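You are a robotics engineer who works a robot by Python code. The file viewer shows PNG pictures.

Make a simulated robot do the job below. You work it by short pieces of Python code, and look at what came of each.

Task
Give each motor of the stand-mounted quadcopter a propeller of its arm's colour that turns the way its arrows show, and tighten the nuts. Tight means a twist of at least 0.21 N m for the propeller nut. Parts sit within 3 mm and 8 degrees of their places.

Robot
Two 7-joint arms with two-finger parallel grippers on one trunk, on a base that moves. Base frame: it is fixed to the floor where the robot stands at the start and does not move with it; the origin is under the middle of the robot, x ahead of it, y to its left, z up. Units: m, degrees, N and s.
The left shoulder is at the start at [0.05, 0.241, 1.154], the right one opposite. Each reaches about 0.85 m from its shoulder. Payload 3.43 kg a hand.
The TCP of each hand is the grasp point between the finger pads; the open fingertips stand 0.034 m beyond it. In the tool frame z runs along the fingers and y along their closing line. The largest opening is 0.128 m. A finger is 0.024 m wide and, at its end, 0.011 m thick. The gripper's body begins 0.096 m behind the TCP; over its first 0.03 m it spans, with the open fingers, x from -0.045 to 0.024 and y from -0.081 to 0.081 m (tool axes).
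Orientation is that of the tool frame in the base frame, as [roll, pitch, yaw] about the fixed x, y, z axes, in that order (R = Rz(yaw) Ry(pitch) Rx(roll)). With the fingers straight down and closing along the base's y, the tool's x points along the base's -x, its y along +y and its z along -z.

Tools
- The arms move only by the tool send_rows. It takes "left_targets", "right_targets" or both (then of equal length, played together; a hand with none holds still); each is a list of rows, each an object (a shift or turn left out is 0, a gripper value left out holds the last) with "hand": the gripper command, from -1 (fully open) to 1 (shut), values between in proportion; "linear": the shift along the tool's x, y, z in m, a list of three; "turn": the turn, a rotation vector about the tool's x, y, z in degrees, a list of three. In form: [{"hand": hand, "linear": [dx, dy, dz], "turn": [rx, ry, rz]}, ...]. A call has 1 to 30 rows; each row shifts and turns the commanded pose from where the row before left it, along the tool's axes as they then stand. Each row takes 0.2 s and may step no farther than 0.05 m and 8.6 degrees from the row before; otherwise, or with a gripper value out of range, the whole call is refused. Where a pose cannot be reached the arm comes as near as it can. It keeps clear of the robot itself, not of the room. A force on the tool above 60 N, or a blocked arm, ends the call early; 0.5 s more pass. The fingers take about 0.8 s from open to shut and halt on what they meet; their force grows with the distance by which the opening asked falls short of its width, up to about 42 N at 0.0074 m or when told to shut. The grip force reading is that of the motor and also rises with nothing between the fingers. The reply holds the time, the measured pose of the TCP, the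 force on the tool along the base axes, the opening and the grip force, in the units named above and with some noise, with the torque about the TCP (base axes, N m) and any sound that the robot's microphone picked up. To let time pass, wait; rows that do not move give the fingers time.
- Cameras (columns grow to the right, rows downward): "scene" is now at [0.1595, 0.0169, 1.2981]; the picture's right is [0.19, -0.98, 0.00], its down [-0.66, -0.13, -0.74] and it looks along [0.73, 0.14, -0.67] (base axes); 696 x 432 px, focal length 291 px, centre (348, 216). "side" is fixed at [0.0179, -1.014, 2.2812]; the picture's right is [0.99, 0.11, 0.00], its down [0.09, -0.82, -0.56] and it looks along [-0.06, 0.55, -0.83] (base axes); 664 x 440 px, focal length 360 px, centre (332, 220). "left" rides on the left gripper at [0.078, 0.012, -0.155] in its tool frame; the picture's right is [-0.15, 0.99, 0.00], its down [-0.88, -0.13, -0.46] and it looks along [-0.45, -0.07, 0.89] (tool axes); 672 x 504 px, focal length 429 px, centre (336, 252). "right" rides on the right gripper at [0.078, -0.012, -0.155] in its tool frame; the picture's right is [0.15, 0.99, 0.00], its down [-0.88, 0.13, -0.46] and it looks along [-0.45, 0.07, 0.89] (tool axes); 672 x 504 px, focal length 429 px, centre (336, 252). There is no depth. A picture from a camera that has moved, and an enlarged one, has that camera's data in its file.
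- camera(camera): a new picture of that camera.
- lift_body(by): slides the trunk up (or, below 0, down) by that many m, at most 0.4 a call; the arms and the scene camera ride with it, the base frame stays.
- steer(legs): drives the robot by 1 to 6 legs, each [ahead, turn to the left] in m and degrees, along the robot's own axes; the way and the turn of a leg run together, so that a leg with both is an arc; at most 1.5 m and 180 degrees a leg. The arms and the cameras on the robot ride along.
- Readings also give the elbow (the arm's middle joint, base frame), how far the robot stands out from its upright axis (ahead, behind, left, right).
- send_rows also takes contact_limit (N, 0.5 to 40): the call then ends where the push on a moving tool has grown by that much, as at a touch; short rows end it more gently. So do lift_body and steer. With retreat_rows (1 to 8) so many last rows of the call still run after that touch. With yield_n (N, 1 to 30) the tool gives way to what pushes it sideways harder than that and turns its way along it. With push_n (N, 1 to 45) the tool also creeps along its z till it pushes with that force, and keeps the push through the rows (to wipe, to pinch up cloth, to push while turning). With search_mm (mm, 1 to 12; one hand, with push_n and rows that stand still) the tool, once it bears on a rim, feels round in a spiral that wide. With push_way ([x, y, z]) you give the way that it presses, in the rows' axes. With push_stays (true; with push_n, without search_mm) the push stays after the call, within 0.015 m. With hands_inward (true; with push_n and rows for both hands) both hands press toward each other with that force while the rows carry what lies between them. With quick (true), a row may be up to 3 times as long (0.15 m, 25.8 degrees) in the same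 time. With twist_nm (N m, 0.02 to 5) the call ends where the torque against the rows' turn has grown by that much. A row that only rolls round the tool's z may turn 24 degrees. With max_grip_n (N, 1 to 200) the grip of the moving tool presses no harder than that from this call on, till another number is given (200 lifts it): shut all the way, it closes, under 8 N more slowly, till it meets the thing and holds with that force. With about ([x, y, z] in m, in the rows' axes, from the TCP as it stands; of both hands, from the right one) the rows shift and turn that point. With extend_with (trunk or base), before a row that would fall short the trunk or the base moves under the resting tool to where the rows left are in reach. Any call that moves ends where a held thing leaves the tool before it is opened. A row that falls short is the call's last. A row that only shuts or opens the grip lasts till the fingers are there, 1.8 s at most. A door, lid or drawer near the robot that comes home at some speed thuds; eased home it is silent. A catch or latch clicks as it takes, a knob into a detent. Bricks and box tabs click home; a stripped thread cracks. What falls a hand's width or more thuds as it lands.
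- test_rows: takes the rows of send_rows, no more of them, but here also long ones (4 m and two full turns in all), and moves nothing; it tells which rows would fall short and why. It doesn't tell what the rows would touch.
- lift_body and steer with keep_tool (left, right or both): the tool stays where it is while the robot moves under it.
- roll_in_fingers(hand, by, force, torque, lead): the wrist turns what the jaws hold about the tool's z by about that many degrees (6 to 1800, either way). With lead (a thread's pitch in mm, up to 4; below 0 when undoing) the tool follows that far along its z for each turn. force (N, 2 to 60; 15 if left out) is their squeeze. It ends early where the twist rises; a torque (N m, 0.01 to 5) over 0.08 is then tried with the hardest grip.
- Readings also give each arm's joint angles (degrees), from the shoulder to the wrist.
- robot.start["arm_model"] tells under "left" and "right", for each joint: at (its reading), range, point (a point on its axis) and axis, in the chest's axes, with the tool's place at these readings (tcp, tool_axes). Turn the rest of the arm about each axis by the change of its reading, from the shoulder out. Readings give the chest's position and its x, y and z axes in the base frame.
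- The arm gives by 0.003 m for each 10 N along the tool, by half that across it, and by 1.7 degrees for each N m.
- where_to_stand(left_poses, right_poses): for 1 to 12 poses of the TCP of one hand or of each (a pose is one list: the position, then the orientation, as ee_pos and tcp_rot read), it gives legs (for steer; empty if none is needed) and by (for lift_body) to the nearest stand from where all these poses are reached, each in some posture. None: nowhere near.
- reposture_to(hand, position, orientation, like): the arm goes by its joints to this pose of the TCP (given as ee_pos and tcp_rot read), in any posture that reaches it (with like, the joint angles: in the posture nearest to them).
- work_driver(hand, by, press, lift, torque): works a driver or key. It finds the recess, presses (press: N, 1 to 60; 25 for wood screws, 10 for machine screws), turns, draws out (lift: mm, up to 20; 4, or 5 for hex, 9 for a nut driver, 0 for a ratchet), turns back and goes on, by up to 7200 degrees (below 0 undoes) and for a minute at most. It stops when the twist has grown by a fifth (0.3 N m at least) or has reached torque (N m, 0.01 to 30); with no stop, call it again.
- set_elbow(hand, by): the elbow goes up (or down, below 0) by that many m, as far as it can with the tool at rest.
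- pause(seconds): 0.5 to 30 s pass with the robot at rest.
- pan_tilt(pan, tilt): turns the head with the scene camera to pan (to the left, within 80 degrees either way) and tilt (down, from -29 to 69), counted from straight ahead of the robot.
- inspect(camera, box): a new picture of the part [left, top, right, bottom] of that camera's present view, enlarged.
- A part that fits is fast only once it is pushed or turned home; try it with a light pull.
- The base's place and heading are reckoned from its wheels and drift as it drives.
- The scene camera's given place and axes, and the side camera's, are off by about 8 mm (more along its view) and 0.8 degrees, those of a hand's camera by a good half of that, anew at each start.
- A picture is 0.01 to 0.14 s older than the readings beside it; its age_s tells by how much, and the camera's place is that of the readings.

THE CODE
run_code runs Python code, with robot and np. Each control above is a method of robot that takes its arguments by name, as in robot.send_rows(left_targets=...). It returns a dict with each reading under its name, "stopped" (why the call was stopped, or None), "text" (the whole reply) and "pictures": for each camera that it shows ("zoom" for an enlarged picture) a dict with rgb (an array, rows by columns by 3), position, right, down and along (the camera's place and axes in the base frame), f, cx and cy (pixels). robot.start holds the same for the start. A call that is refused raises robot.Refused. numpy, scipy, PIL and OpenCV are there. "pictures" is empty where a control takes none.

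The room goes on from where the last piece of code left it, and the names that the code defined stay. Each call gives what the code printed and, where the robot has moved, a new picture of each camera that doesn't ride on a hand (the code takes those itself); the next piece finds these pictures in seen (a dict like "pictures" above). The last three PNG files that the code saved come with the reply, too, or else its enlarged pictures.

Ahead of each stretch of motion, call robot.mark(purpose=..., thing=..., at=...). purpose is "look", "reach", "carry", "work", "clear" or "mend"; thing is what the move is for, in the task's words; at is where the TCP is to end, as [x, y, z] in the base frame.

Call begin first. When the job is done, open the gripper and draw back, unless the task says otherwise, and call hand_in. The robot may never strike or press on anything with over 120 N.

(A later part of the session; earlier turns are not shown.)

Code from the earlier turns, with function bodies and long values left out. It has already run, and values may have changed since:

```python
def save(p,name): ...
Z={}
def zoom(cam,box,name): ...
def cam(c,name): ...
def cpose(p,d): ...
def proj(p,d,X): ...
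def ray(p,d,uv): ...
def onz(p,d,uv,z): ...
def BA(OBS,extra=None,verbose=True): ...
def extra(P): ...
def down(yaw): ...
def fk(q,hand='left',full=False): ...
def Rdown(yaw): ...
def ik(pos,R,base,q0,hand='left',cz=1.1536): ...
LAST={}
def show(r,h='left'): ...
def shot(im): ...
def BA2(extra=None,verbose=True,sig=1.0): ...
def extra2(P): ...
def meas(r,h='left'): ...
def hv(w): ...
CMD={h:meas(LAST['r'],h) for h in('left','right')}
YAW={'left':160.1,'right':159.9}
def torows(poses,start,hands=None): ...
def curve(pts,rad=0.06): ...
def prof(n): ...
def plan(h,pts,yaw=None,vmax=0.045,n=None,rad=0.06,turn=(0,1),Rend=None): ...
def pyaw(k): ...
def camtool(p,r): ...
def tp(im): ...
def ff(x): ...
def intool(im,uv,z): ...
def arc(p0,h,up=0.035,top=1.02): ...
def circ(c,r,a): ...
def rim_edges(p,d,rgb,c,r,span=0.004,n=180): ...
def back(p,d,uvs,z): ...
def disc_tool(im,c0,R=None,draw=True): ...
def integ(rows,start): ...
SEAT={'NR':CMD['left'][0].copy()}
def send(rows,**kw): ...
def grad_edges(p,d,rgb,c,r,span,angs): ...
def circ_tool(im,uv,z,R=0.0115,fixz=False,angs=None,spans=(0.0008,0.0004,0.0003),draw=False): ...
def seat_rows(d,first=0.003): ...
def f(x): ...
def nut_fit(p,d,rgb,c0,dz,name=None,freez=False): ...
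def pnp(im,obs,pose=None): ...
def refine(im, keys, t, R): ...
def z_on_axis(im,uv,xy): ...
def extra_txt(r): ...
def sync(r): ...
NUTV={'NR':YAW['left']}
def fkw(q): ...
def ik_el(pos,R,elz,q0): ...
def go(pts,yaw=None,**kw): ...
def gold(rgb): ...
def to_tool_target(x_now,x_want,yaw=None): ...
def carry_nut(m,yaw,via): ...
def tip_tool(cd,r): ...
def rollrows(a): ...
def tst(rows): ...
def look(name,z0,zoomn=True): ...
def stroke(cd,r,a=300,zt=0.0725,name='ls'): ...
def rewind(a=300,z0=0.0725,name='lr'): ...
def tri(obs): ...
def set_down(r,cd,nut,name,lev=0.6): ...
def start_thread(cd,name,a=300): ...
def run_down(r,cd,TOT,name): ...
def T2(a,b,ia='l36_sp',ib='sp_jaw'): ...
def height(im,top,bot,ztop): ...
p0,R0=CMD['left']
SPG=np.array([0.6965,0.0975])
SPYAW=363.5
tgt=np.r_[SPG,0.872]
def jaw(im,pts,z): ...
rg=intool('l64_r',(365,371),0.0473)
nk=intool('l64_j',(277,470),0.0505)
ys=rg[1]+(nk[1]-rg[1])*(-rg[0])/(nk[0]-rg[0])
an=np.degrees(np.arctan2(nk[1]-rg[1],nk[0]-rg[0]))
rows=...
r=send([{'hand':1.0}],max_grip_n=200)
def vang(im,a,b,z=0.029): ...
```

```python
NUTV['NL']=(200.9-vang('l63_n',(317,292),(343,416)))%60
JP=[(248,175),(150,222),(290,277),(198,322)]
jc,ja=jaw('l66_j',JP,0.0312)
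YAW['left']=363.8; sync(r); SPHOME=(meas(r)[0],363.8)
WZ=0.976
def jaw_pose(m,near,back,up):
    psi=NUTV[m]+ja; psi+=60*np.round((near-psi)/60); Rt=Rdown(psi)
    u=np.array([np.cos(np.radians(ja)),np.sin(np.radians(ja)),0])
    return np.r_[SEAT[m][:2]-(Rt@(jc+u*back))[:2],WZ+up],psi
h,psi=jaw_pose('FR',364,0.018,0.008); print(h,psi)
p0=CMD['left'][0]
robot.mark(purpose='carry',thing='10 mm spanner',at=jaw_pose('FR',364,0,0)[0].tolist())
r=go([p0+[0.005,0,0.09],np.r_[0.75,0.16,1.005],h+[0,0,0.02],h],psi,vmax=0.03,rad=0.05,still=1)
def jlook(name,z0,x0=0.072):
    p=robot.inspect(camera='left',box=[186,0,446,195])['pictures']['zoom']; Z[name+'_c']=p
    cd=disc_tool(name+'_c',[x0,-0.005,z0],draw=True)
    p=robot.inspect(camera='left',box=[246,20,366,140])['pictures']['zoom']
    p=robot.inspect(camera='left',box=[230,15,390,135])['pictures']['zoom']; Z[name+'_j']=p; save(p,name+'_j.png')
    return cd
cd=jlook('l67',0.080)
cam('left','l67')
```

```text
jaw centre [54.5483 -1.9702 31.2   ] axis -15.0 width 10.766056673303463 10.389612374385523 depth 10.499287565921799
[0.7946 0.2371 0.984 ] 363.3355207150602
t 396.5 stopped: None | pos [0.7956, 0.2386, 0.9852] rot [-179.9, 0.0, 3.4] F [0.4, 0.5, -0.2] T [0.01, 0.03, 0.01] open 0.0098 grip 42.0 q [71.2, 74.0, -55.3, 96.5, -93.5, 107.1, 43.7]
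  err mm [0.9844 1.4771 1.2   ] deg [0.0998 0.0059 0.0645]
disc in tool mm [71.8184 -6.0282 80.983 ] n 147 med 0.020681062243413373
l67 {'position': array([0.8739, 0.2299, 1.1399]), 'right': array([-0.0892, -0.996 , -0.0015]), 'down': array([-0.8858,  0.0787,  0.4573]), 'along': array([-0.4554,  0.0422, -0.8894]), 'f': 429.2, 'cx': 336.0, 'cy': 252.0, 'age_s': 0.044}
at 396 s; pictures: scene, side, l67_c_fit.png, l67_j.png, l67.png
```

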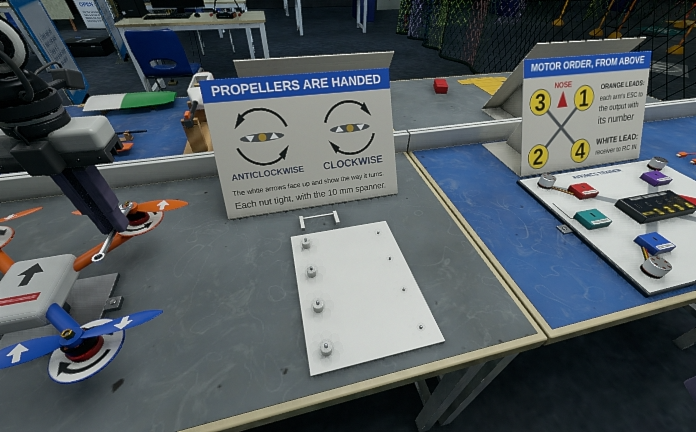

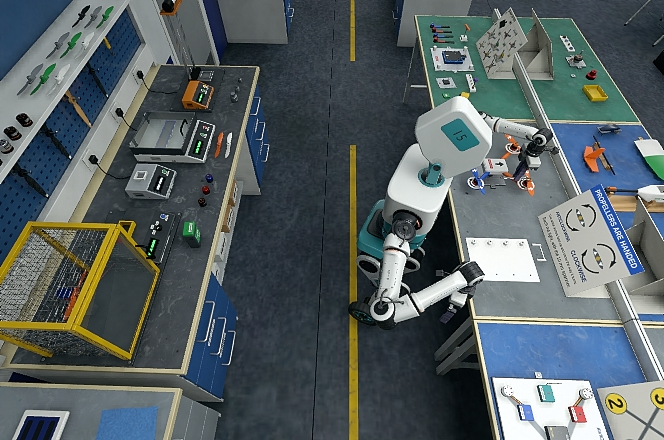

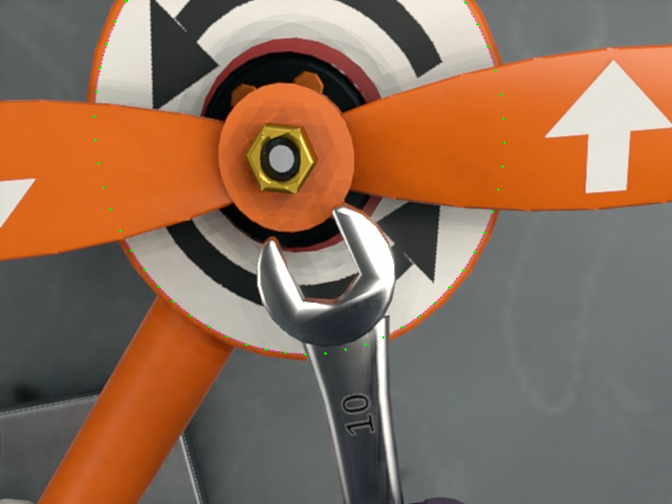

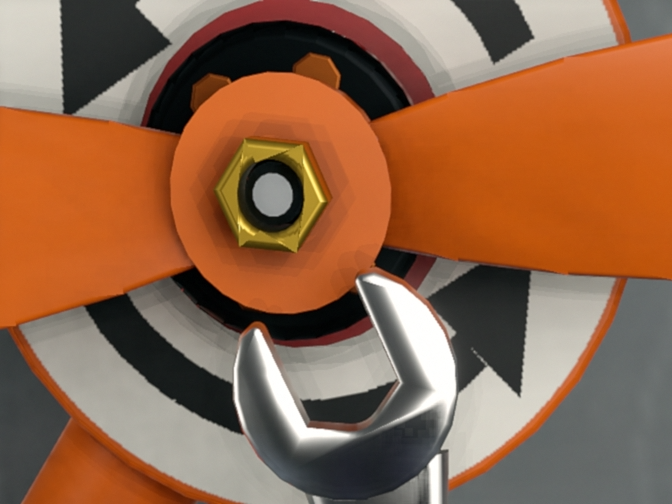

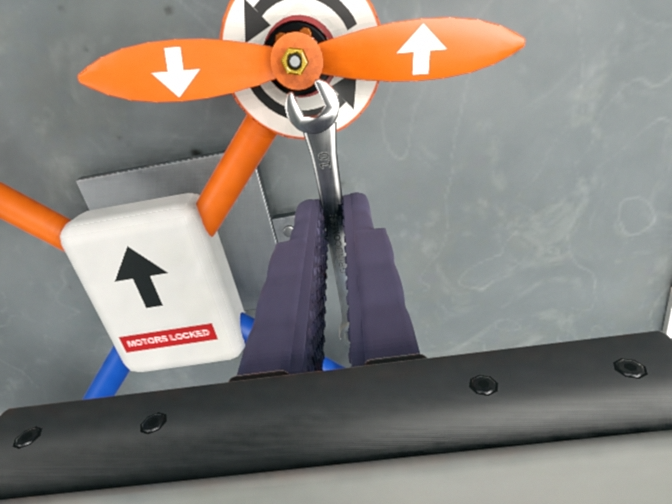

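```python
U=np.array([np.cos(np.radians(ja)),np.sin(np.radians(ja)),0]); Vv=np.array([-U[1],U[0],0])
def nut_top(im,verts,cd):
    X=np.array([intool(im,uv,cd[2]-0.0426) for uv in verts]); c=X.mean(0); d=X-c
    a=np.degrees(np.angle(np.sum((d[:,0]+1j*d[:,1])**6))/6); a=(a-ja+30)%60-30
    print('nut',c*1000,'along',(c-jc)@U*1000,'across',(c-jc)@Vv*1000,'angle to jaw',round(a,1),'R',np.linalg.norm(d,axis=1).mean()*1000); return c,a
def slide_on(cd,c,a,name):
    al=(c-jc)@U; ac=(c-jc)@Vv; dz=cd[2]-0.0724
    first=U*(al-0.0155)+Vv*ac*0.8+[0,0,dz]
    rows=[{'linear':(first/3).tolist(),'turn':[0,0,float(a/3)]}]*3
    r=send(rows,about=jc.tolist()); YAW['left']-=a
    cd=jlook(name+'a',0.0724,0.069); top=tip_tool(cd,r)
    al=(top-jc)@U; ac=(top-jc)@Vv; print('before slide: along',al*1000,'across',ac*1000,'disc z',cd[2]*1000)
    return r,cd,al,ac
c,a=nut_top('l67_j',[(246,138),(303,144),(328,200),(297,253),(240,247),(215,192)],cd); print(tip_tool(cd,r)*1000)
r,cd,al,ac=slide_on(cd,c,a,'l68')
zoom('scene',[95,185,175,245],'s68')
```

```text
nut [71.7731 -6.2741 38.383 ] along 17.751655850984896 across 0.3064994467246198 angle to jaw -1.0 R 5.735442044510627
[71.8184 -6.0985 40.6831]
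t 397.4 stopped: None | pos [0.7971, 0.2381, 0.977] rot [-179.9, 0.2, 4.5] F [-0.5, 0.2, 0.3] T [0.01, 0.0, 0.02] open 0.0098 grip 41.8 q [70.3, 73.7, -55.6, 96.1, -93.9, 106.0, 44.6]
disc in tool mm [69.4324 -5.9006 73.105 ] n 156 med 0.02005604273951425
before slide: along 15.276516762128994 across -0.04376314936243633 disc z 73.10496537431722
s68 (432, 696, 3) {'position': array([ 0.3967, -0.0809,  1.3005]), 'right': array([-0.1608, -0.987 ,  0.0001]), 'down': array([-0.6656,  0.1084, -0.7384]), 'along': array([ 0.7287, -0.1187, -0.6744]), 'f': 2092.0, 'cx': 1881.6, 'cy': 223.2, 'age_s': 0.041}
at 397 s; pictures: scene, side, l68a_c_fit.png, l68a_j.png, s68.png
```

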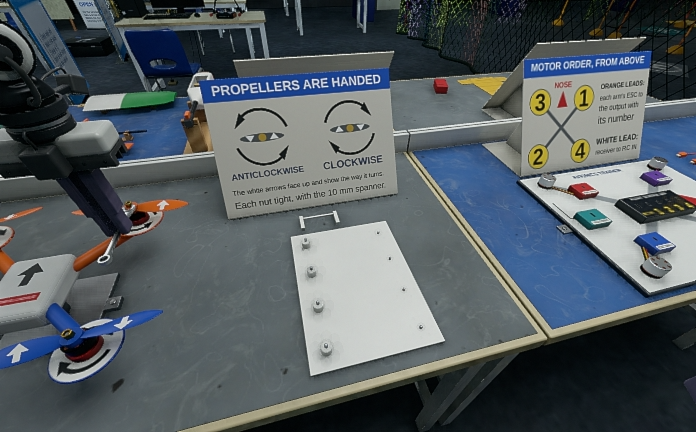

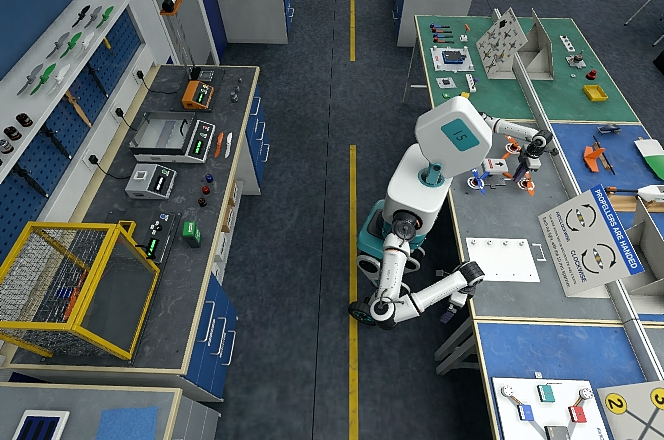

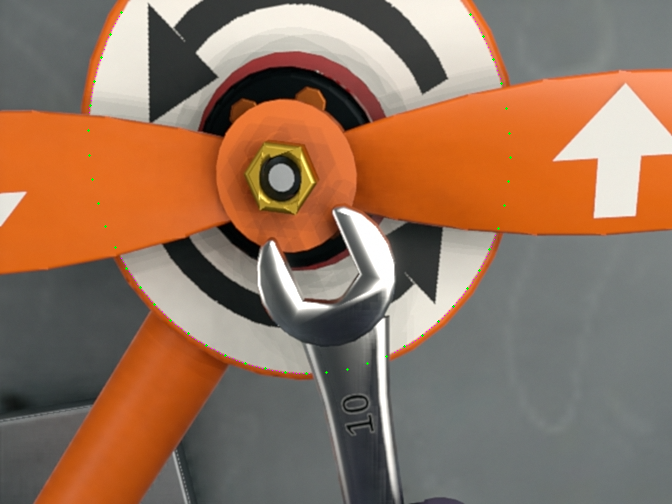

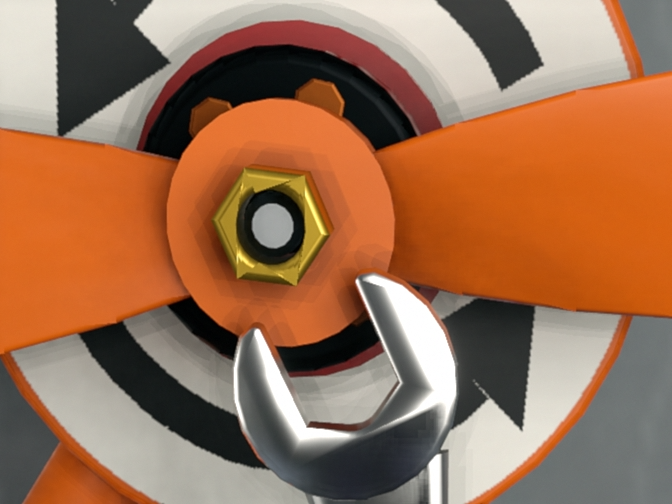

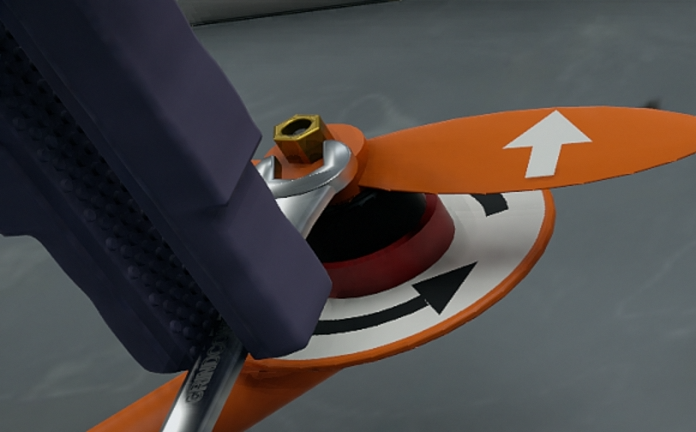

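```python
def slide(al,ac,cd,name):
    d=al-0.0004; n=6
    rows=[{'linear':(U*d/n+(Vv*ac*0.6+[0,0,0.7*(cd[2]-0.0724)])*(i==0)).tolist()} for i in range(n)]
    r=send(rows,contact_limit=5)
    cd=jlook(name,0.0724,0.055); top=tip_tool(cd,r); print('on: along',(top-jc)@U*1000,'across',(top-jc)@Vv*1000)
    return r,cd,top
r,cd,top=slide(al,ac,cd,'l69')
zoom('scene',[95,185,175,245],'s69')
```

```text
t 399.0 stopped: None | pos [0.8127, 0.2434, 0.9759] rot [-179.8, 0.2, 4.6] F [-1.5, 0.3, 0.1] T [-0.01, 0.03, 0.02] open 0.0098 grip 41.8 q [71.0, 71.9, -55.8, 92.2, -95.5, 106.4, 42.2]
disc in tool mm [55.3772 -1.9906 72.3485] n 219 med 0.02457880895927189
on: along 0.70644645522014 across 0.022701957042902312
s69 (432, 696, 3) {'position': array([ 0.3964, -0.0809,  1.3005]), 'right': array([-0.1607, -0.987 ,  0.    ]), 'down': array([-0.6655,  0.1083, -0.7385]), 'along': array([ 0.7289, -0.1187, -0.6743]), 'f': 2092.0, 'cx': 1881.6, 'cy': 223.2, 'age_s': 0.014}
at 399 s; pictures: scene, side, l69_c_fit.png, l69_j.png, s69.png
```

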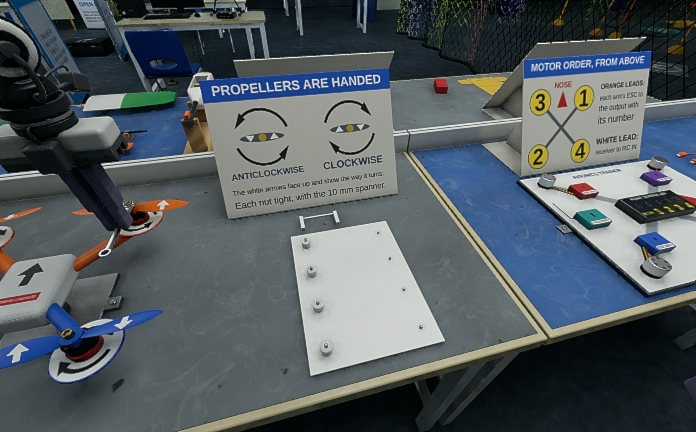

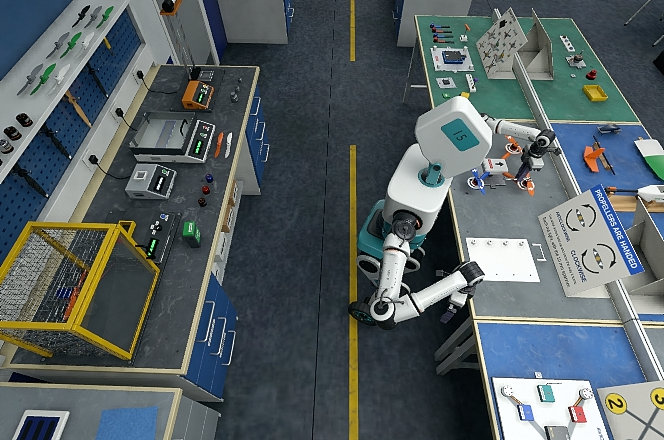

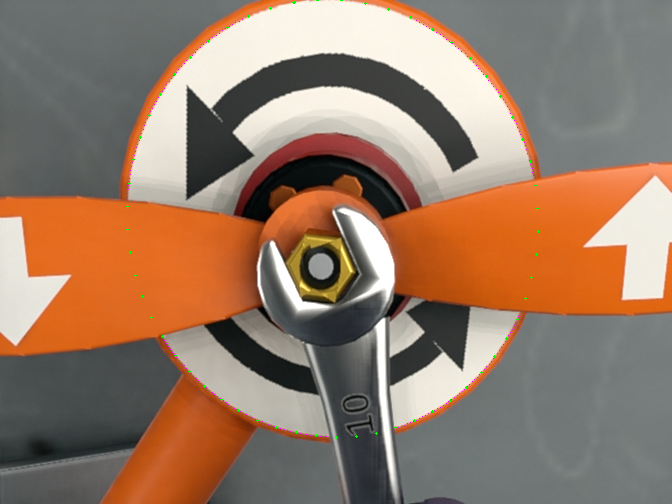

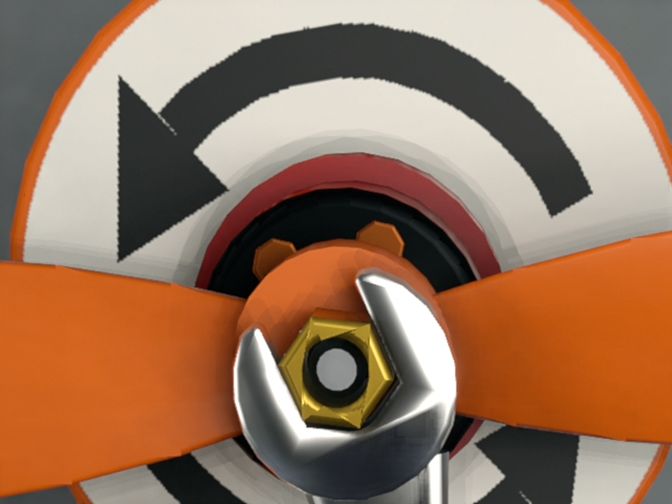

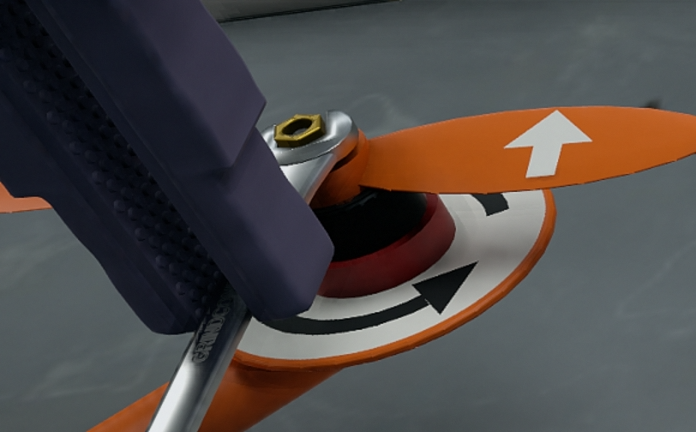

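```python
def nut_twist(r,top):
    F=np.array(r.get('left_mean force',r['left_wrist_force'])); T=np.array(r['left_wrist_torque']); R=meas(r)[1]
    tw=(T+np.cross(-(R@top),F))[2]; print('twist on nut %.3f (wrist torque %.2f, force %s)'%(tw,T[2],F)); return tw
def turn_nut(top,deg,step=2.0,lim=0.30):
    n=int(round(deg/step)); rows=[{'turn':[0,0,step]}]*n+[{}]*3
    rows=[dict(q) if q else {'linear':[0,0,0]} for q in rows]
    y0=LAST['r']['left_tcp_rot'][2]
    r=robot.send_rows(left_targets=rows,about=[float(top[0]),float(top[1]),0.033],twist_nm=lim,contact_limit=9); show(r)
    dy=(y0-r['left_tcp_rot'][2]+180)%360-180; YAW['left']-=dy; sync(r); print('turned',round(dy,1))
    return r,nut_twist(r,top)
robot.mark(purpose='work',thing='propeller nut',at=jaw_pose('FR',364,0,0)[0].tolist())
r,tw=turn_nut(top,16)
cd=jlook('l70',0.0724,0.055)
```

```text
t 403.0 stopped: None | pos [0.8118, 0.2574, 0.9761] rot [179.9, -0.2, -11.1] F [-0.4, -0.8, -2.0] T [-0.01, 0.03, 0.26] open 0.0098 grip 41.8 q [70.3, 73.9, -55.5, 91.7, -95.1, 105.5, 24.3]
turned 15.7
twist on nut 0.327 (wrist torque 0.26, force [-0.25 -1.19 -1.43])
disc in tool mm [55.2544 -2.386  71.9096] n 220 med 0.02142798805778584
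at 403 s; pictures: scene, side, l70_c_fit.png, l70_j.png
```

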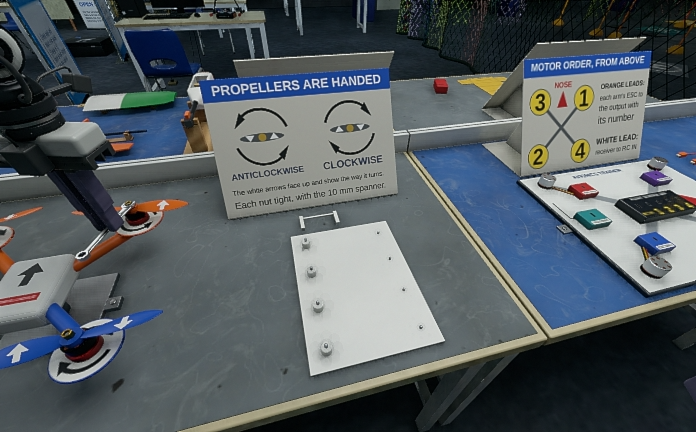

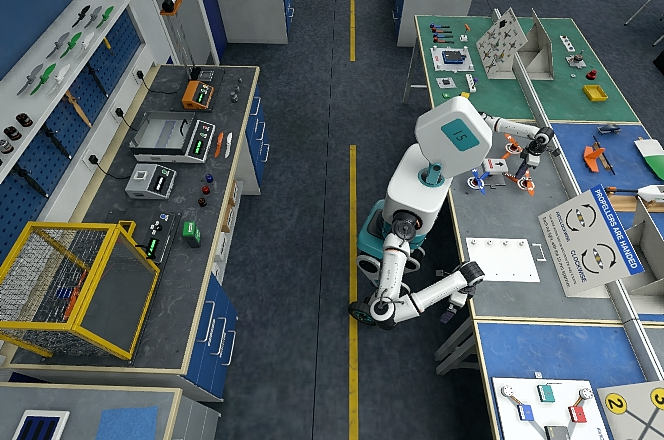

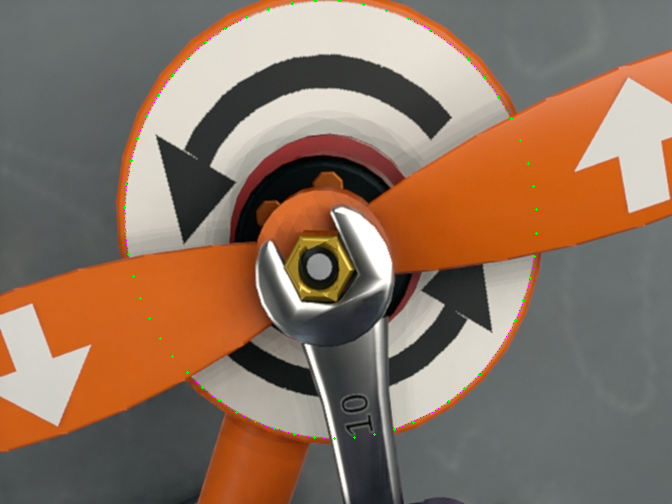

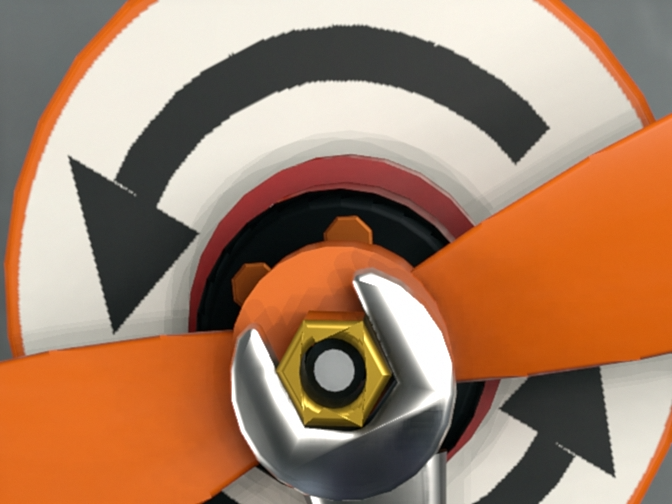

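```python
TW={'FR':tw}
def ease_off(top):
    rows=[{'turn':[0,0,-3.0]}]*2
    r=robot.send_rows(left_targets=rows,about=[float(top[0]),float(top[1]),0.033]); show(r); YAW['left']+=6; sync(r)
    return r
def to_next(m,near,via,name):
    p0,R0=CMD['left']; h,psi=jaw_pose(m,near,0.018,0.008)
    robot.mark(purpose='carry',thing='10 mm spanner',at=jaw_pose(m,near,0,0)[0].tolist())
    r=go([p0+R0@(-U*0.006)+[0,0,0.03]]+via+[h+[0,0,0.018],h],psi,vmax=0.04,rad=0.03,turn=(0.12,0.9),still=1)
    return r,jlook(name,0.080)
robot.mark(purpose='clear',thing='propeller nut',at=(CMD['left'][0]+[0,0,0.02]).tolist())
r=ease_off(top); nut_twist(r,top)
cd=jlook('l71',0.0724,0.055)
```

```text
t 403.7 stopped: None | pos [0.8117, 0.2535, 0.9767] rot [-179.9, -0.1, -5.7] F [-0.3, 1.9, -0.6] T [0.02, -0.02, 0.08] open 0.0098 grip 41.4 q [70.4, 73.3, -55.3, 92.1, -95.3, 106.0, 30.6]
twist on nut -0.024 (wrist torque 0.08, force [-0.3  1.9 -0.6])
disc in tool mm [55.4353 -2.2699 72.868 ] n 219 med 0.02502379805929822
at 404 s; pictures: scene, side, l71_c_fit.png, l71_j.png
```

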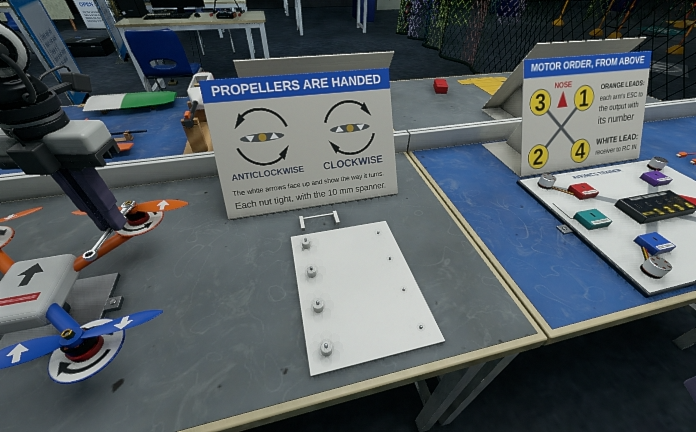

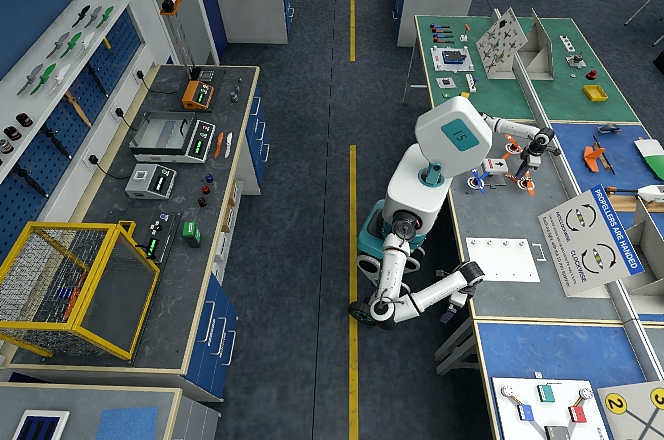

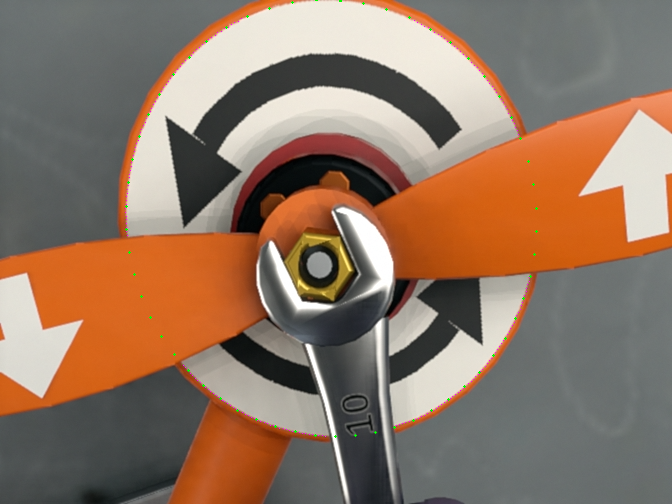

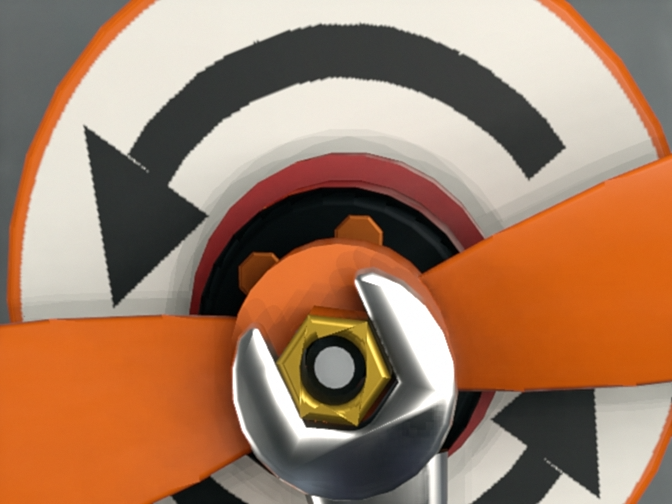

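```python
r,cd=to_next('FL',405,[np.r_[0.80,0.30,1.008]],'l72')
```

```text
t 406.2 stopped: None | pos [0.8, 0.4396, 0.9824] rot [-179.6, 0.3, 45.6] F [0.1, 0.6, -0.2] T [-0.01, 0.0, 0.0] open 0.0098 grip 42.1 q [67.3, 86.9, -53.4, 72.9, -95.4, 103.3, 50.5]
  err mm [-0.4815 -1.4076 -1.6   ] deg [0.0657 0.4957 0.0504]
disc in tool mm [73.5749 -7.9023 79.7493] n 136 med 0.028436183215508476
at 406 s; pictures: scene, side, l72_c_fit.png, l72_j.png
```

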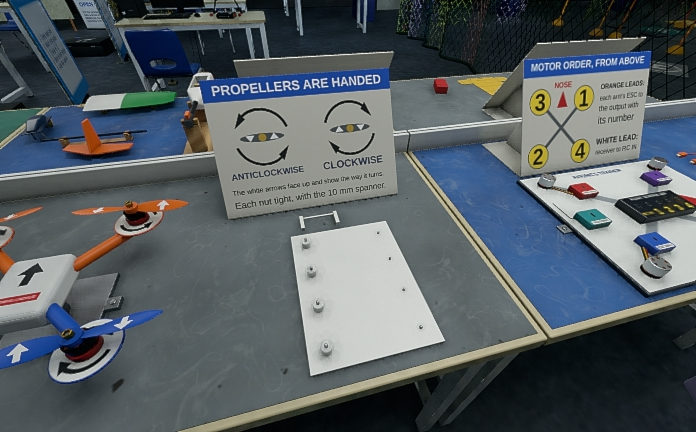

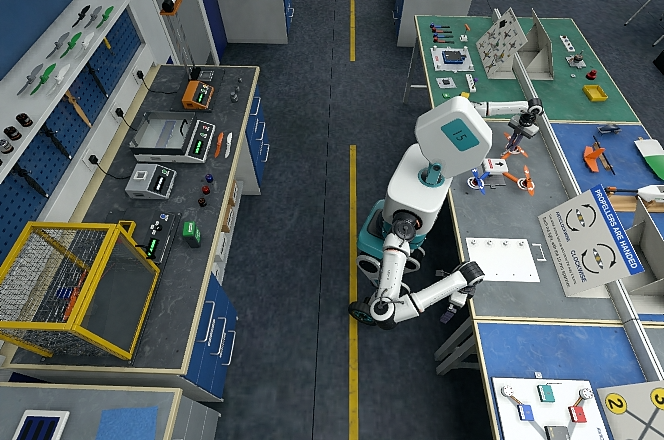

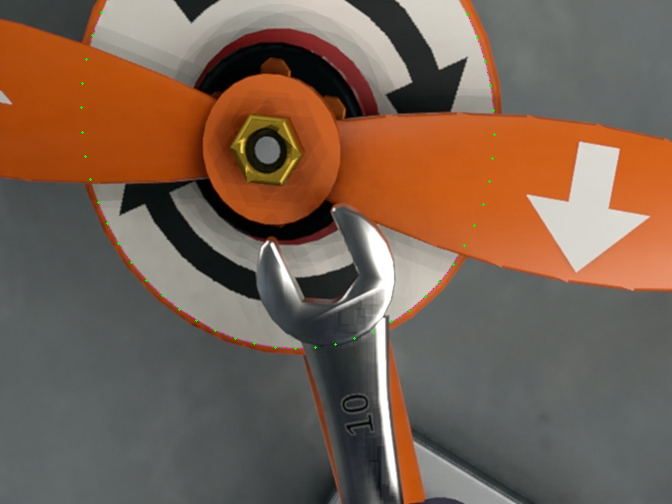

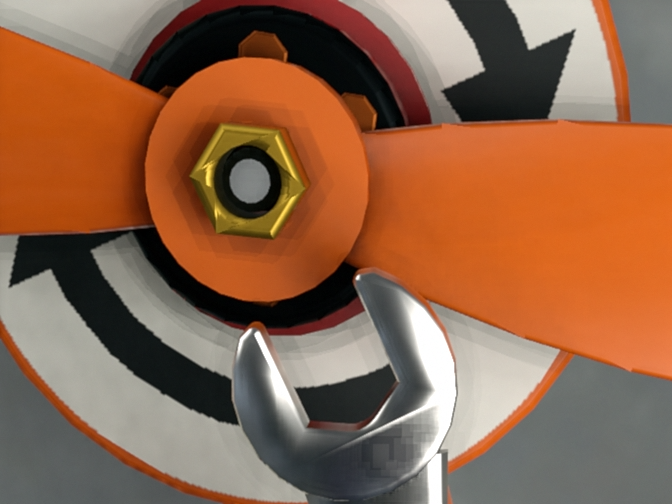

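```python
jc=jc+np.array([0,-0.0001,0])
c,a=nut_top('l72_j',[(222,122),(281,128),(307,187),(274,239),(216,233),(191,175)],cd); print(tip_tool(cd,r)*1000)
off=c-tip_tool(cd,r); print('off',off*1000)
r,cd,al,ac=slide_on(cd,c,a*0.6,'l73')
ac+=off@Vv*0.7
assert abs(ac)<0.0016 and 0.013<al<0.018 and 0.0712<cd[2]<0.0742
r,cd,top=slide(al,ac,cd,'l74')
```

```text
nut [73.5026 -8.1482 37.1493] along 19.88178150449707 across -0.9588512284452754 angle to jaw -0.3 R 5.799974993098603
[73.3639 -8.1837 39.4508]
off [ 0.1387  0.0355 -2.3015]
t 407.1 stopped: None | pos [0.8017, 0.4436, 0.9755] rot [-179.8, 0.3, 46.0] F [0.3, 1.0, 0.0] T [-0.01, 0.01, 0.01] open 0.0098 grip 42.6 q [66.4, 86.9, -53.9, 72.1, -95.1, 101.8, 50.2]
disc in tool mm [69.9221 -6.3668 71.7991] n 154 med 0.028650363946954027
before slide: along 15.79460164207509 across -0.3566553308655807 disc z 71.79905078232763
t 408.5 stopped: stopped in row 5 (left hand): the force on the tool changed by as much as was asked; the commanded pose now lies on the row's line, as far along as the tool got | pos [0.8047, 0.4473, 0.9758] rot [-179.8, 0.3, 46.0] F [-0.3, -0.2, -0.8] T [0.03, -0.01, 0.03] open 0.0098 grip 41.9 q [66.6, 86.3, -53.6, 70.7, -95.8, 102.0, 49.2]
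disc in tool mm [65.1398 -5.003  72.3011] n 167 med 0.02764383485216043
on: along 10.822300578369909 across -0.27870148450661303
at 409 s; pictures: scene, side, l73a_j.png, l74_c_fit.png, l74_j.png
```

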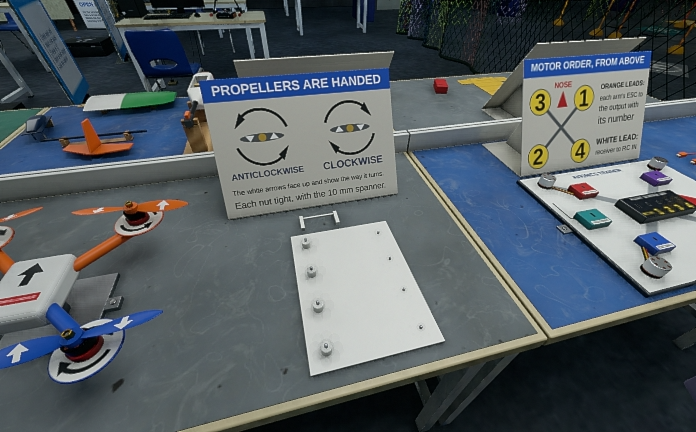

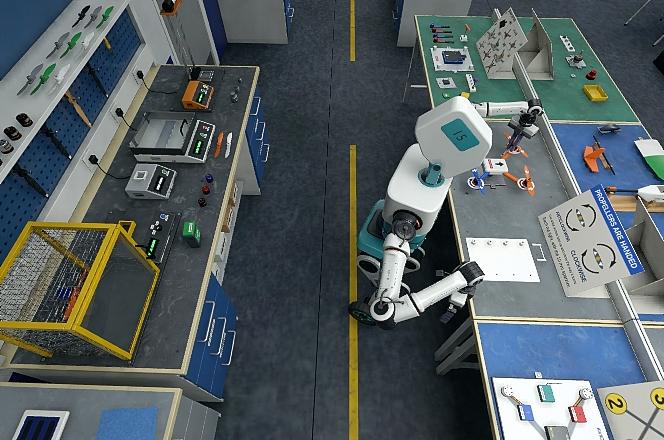

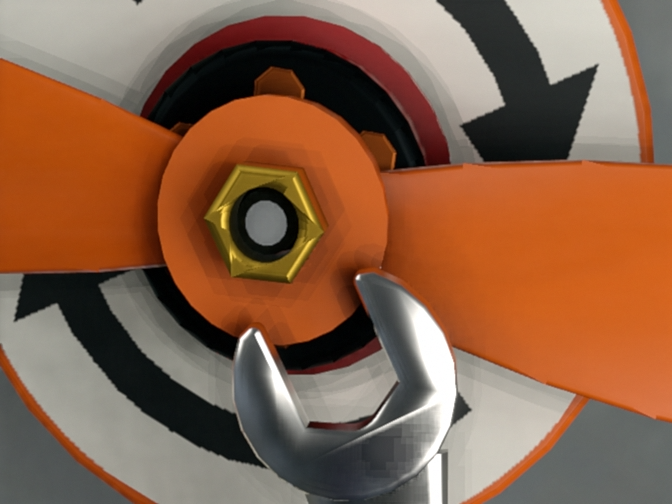

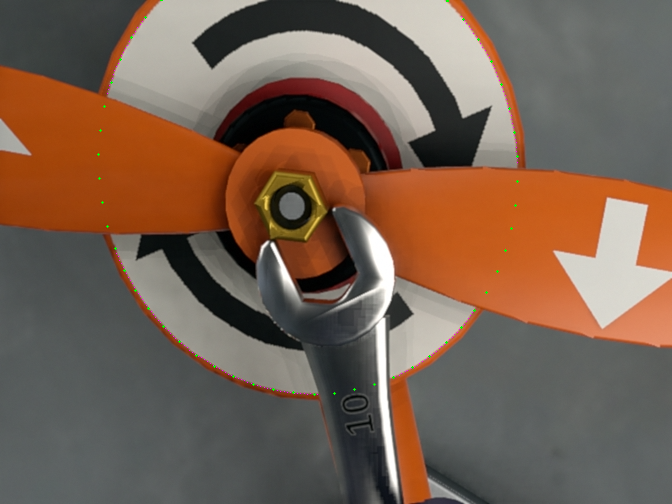

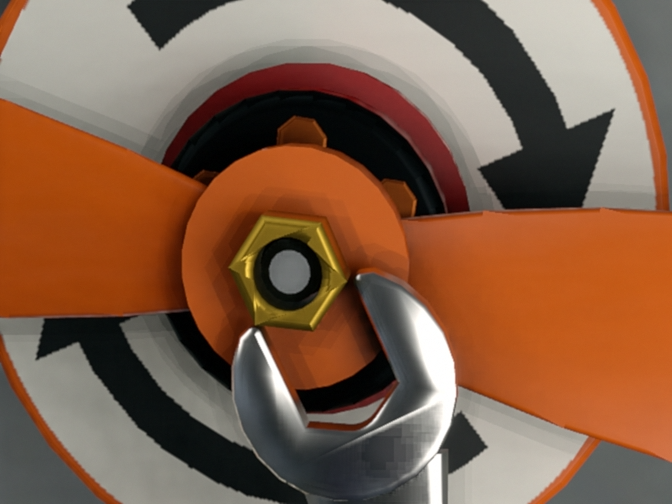

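```python
jc=jc+Vv*0.0003
rows=[{'linear':(-Vv*0.0006-U*0.0002).tolist()}]+[{'linear':(U*0.00212).tolist()}]*5
r=send(rows,contact_limit=5)
cd=jlook('l75',0.0724,0.055); top=tip_tool(cd,r); print('on: along',(top-jc)@U*1000,'across',(top-jc)@Vv*1000)
```

```text
t 410.1 stopped: None | pos [0.8087, 0.4577, 0.9774] rot [-179.9, 0.1, 45.8] F [1.6, -0.2, -0.6] T [-0.01, -0.02, -0.04] open 0.0098 grip 42.5 q [67.1, 85.3, -53.1, 67.5, -97.1, 102.5, 46.7]
disc in tool mm [55.603  -1.986  72.4143] n 210 med 0.027648485573076448
on: along 0.9471059805209159 across -0.03151240682005631
at 410 s; pictures: scene, side, l75_c_fit.png, l75_j.png
```

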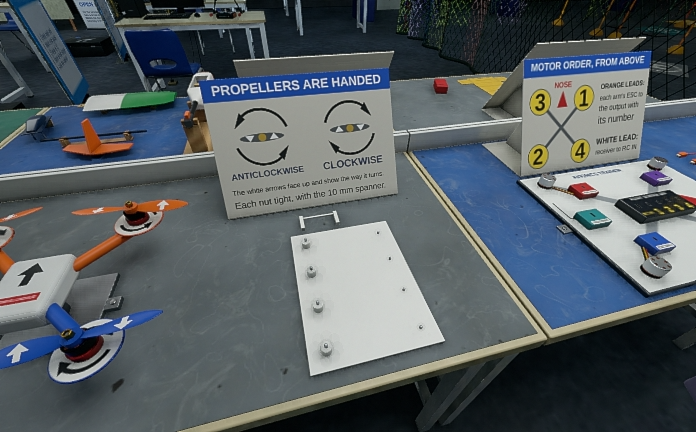

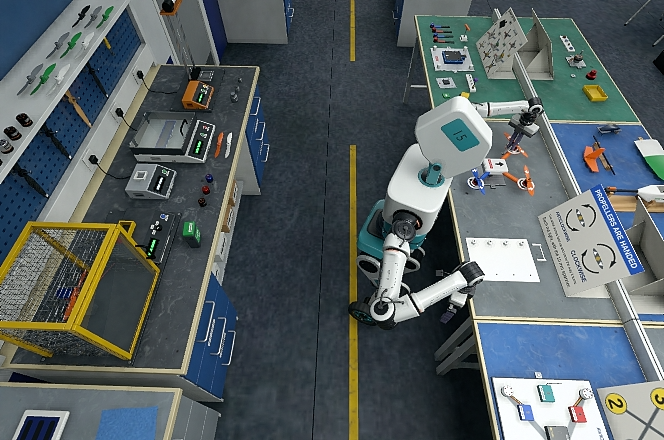

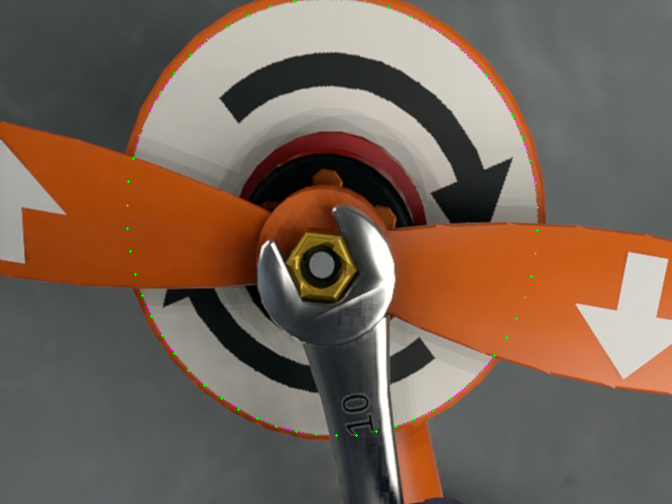

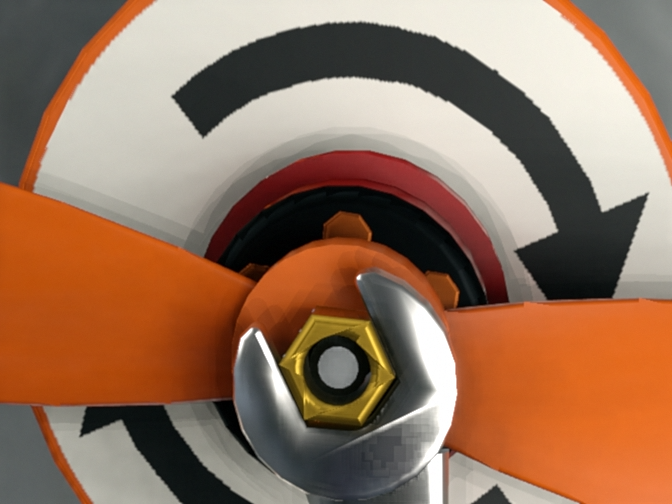

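```python
jc=jc-Vv*0.00012
robot.mark(purpose='work',thing='propeller nut',at=CMD['left'][0].tolist())
r,tw=turn_nut(top,16)
cd=jlook('l76',0.0724,0.055)
```

```text
t 413.3 stopped: None | pos [0.7991, 0.4677, 0.9768] rot [179.9, 0.2, 30.3] F [-1.0, -4.0, 2.2] T [-0.13, -0.02, 0.21] open 0.0098 grip 41.9 q [65.7, 87.7, -53.3, 68.1, -95.3, 101.3, 29.9]
turned 15.5
twist on nut 0.338 (wrist torque 0.21, force [-1.55 -3.72  1.36])
disc in tool mm [56.3292 -2.744  72.0506] n 212 med 0.026980357172894792
at 413 s; pictures: scene, side, l76_c_fit.png, l76_j.png
```

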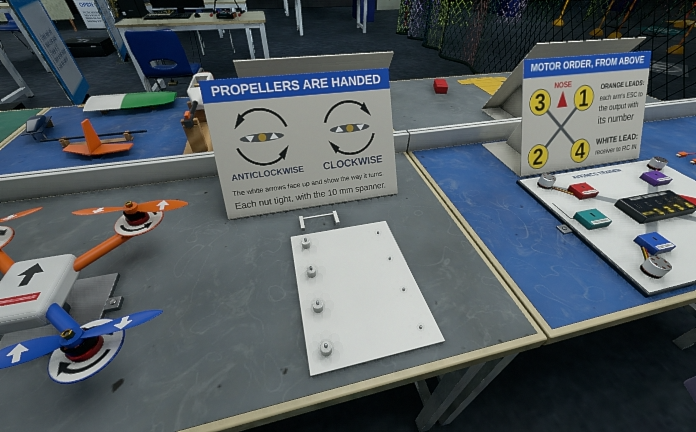

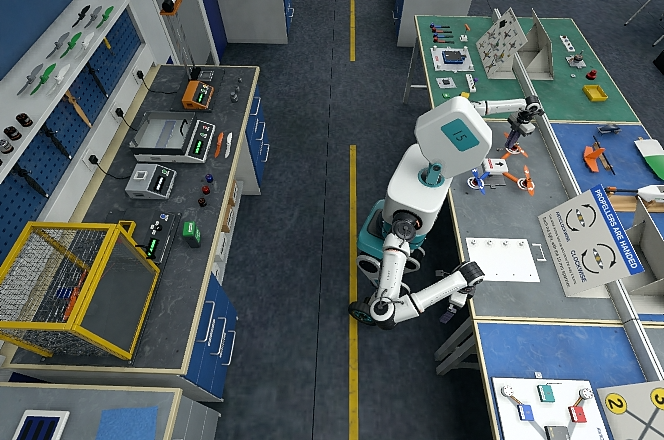

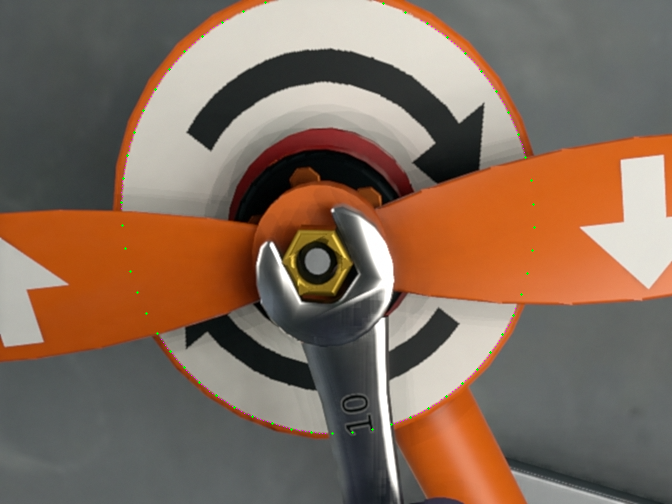

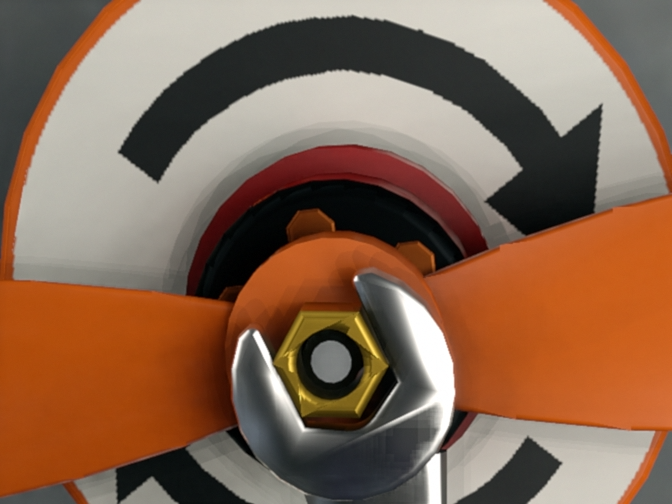

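```python
TW['FL']=tw
robot.mark(purpose='clear',thing='propeller nut',at=(CMD['left'][0]+[0,0,0.02]).tolist())
r=ease_off(top); nut_twist(r,top)
cd=jlook('l77',0.0724,0.055)
r,cd=to_next('NL',368,[np.r_[0.74,0.465,1.008]],'l78')
```

```text
t 414.1 stopped: None | pos [0.8015, 0.4637, 0.9745] rot [179.9, 0.1, 35.7] F [1.3, -1.0, -0.5] T [-0.07, -0.07, -0.13] open 0.0098 grip 41.7 q [65.8, 87.1, -52.9, 68.4, -95.8, 101.5, 36.1]
twist on nut -0.042 (wrist torque -0.13, force [ 1.3 -1.  -0.5])
disc in tool mm [55.5349 -2.0978 71.7649] n 218 med 0.025861243075030876
t 416.7 stopped: None | pos [0.5257, 0.461, 0.9857] rot [-179.7, 0.3, 8.2] F [-0.4, 0.5, -0.4] T [0.03, -0.03, -0.05] open 0.0098 grip 41.7 q [78.0, 142.2, -75.0, 120.3, -78.2, 91.9, 7.7]
  err mm [-0.4674  1.0775  1.7   ] deg [0.2547 0.3393 0.1877]
disc in tool mm [72.8534 -6.2507 81.8316] n 144 med 0.021517482083063116
at 417 s; pictures: scene, side, l77_j.png, l78_c_fit.png, l78_j.png
```

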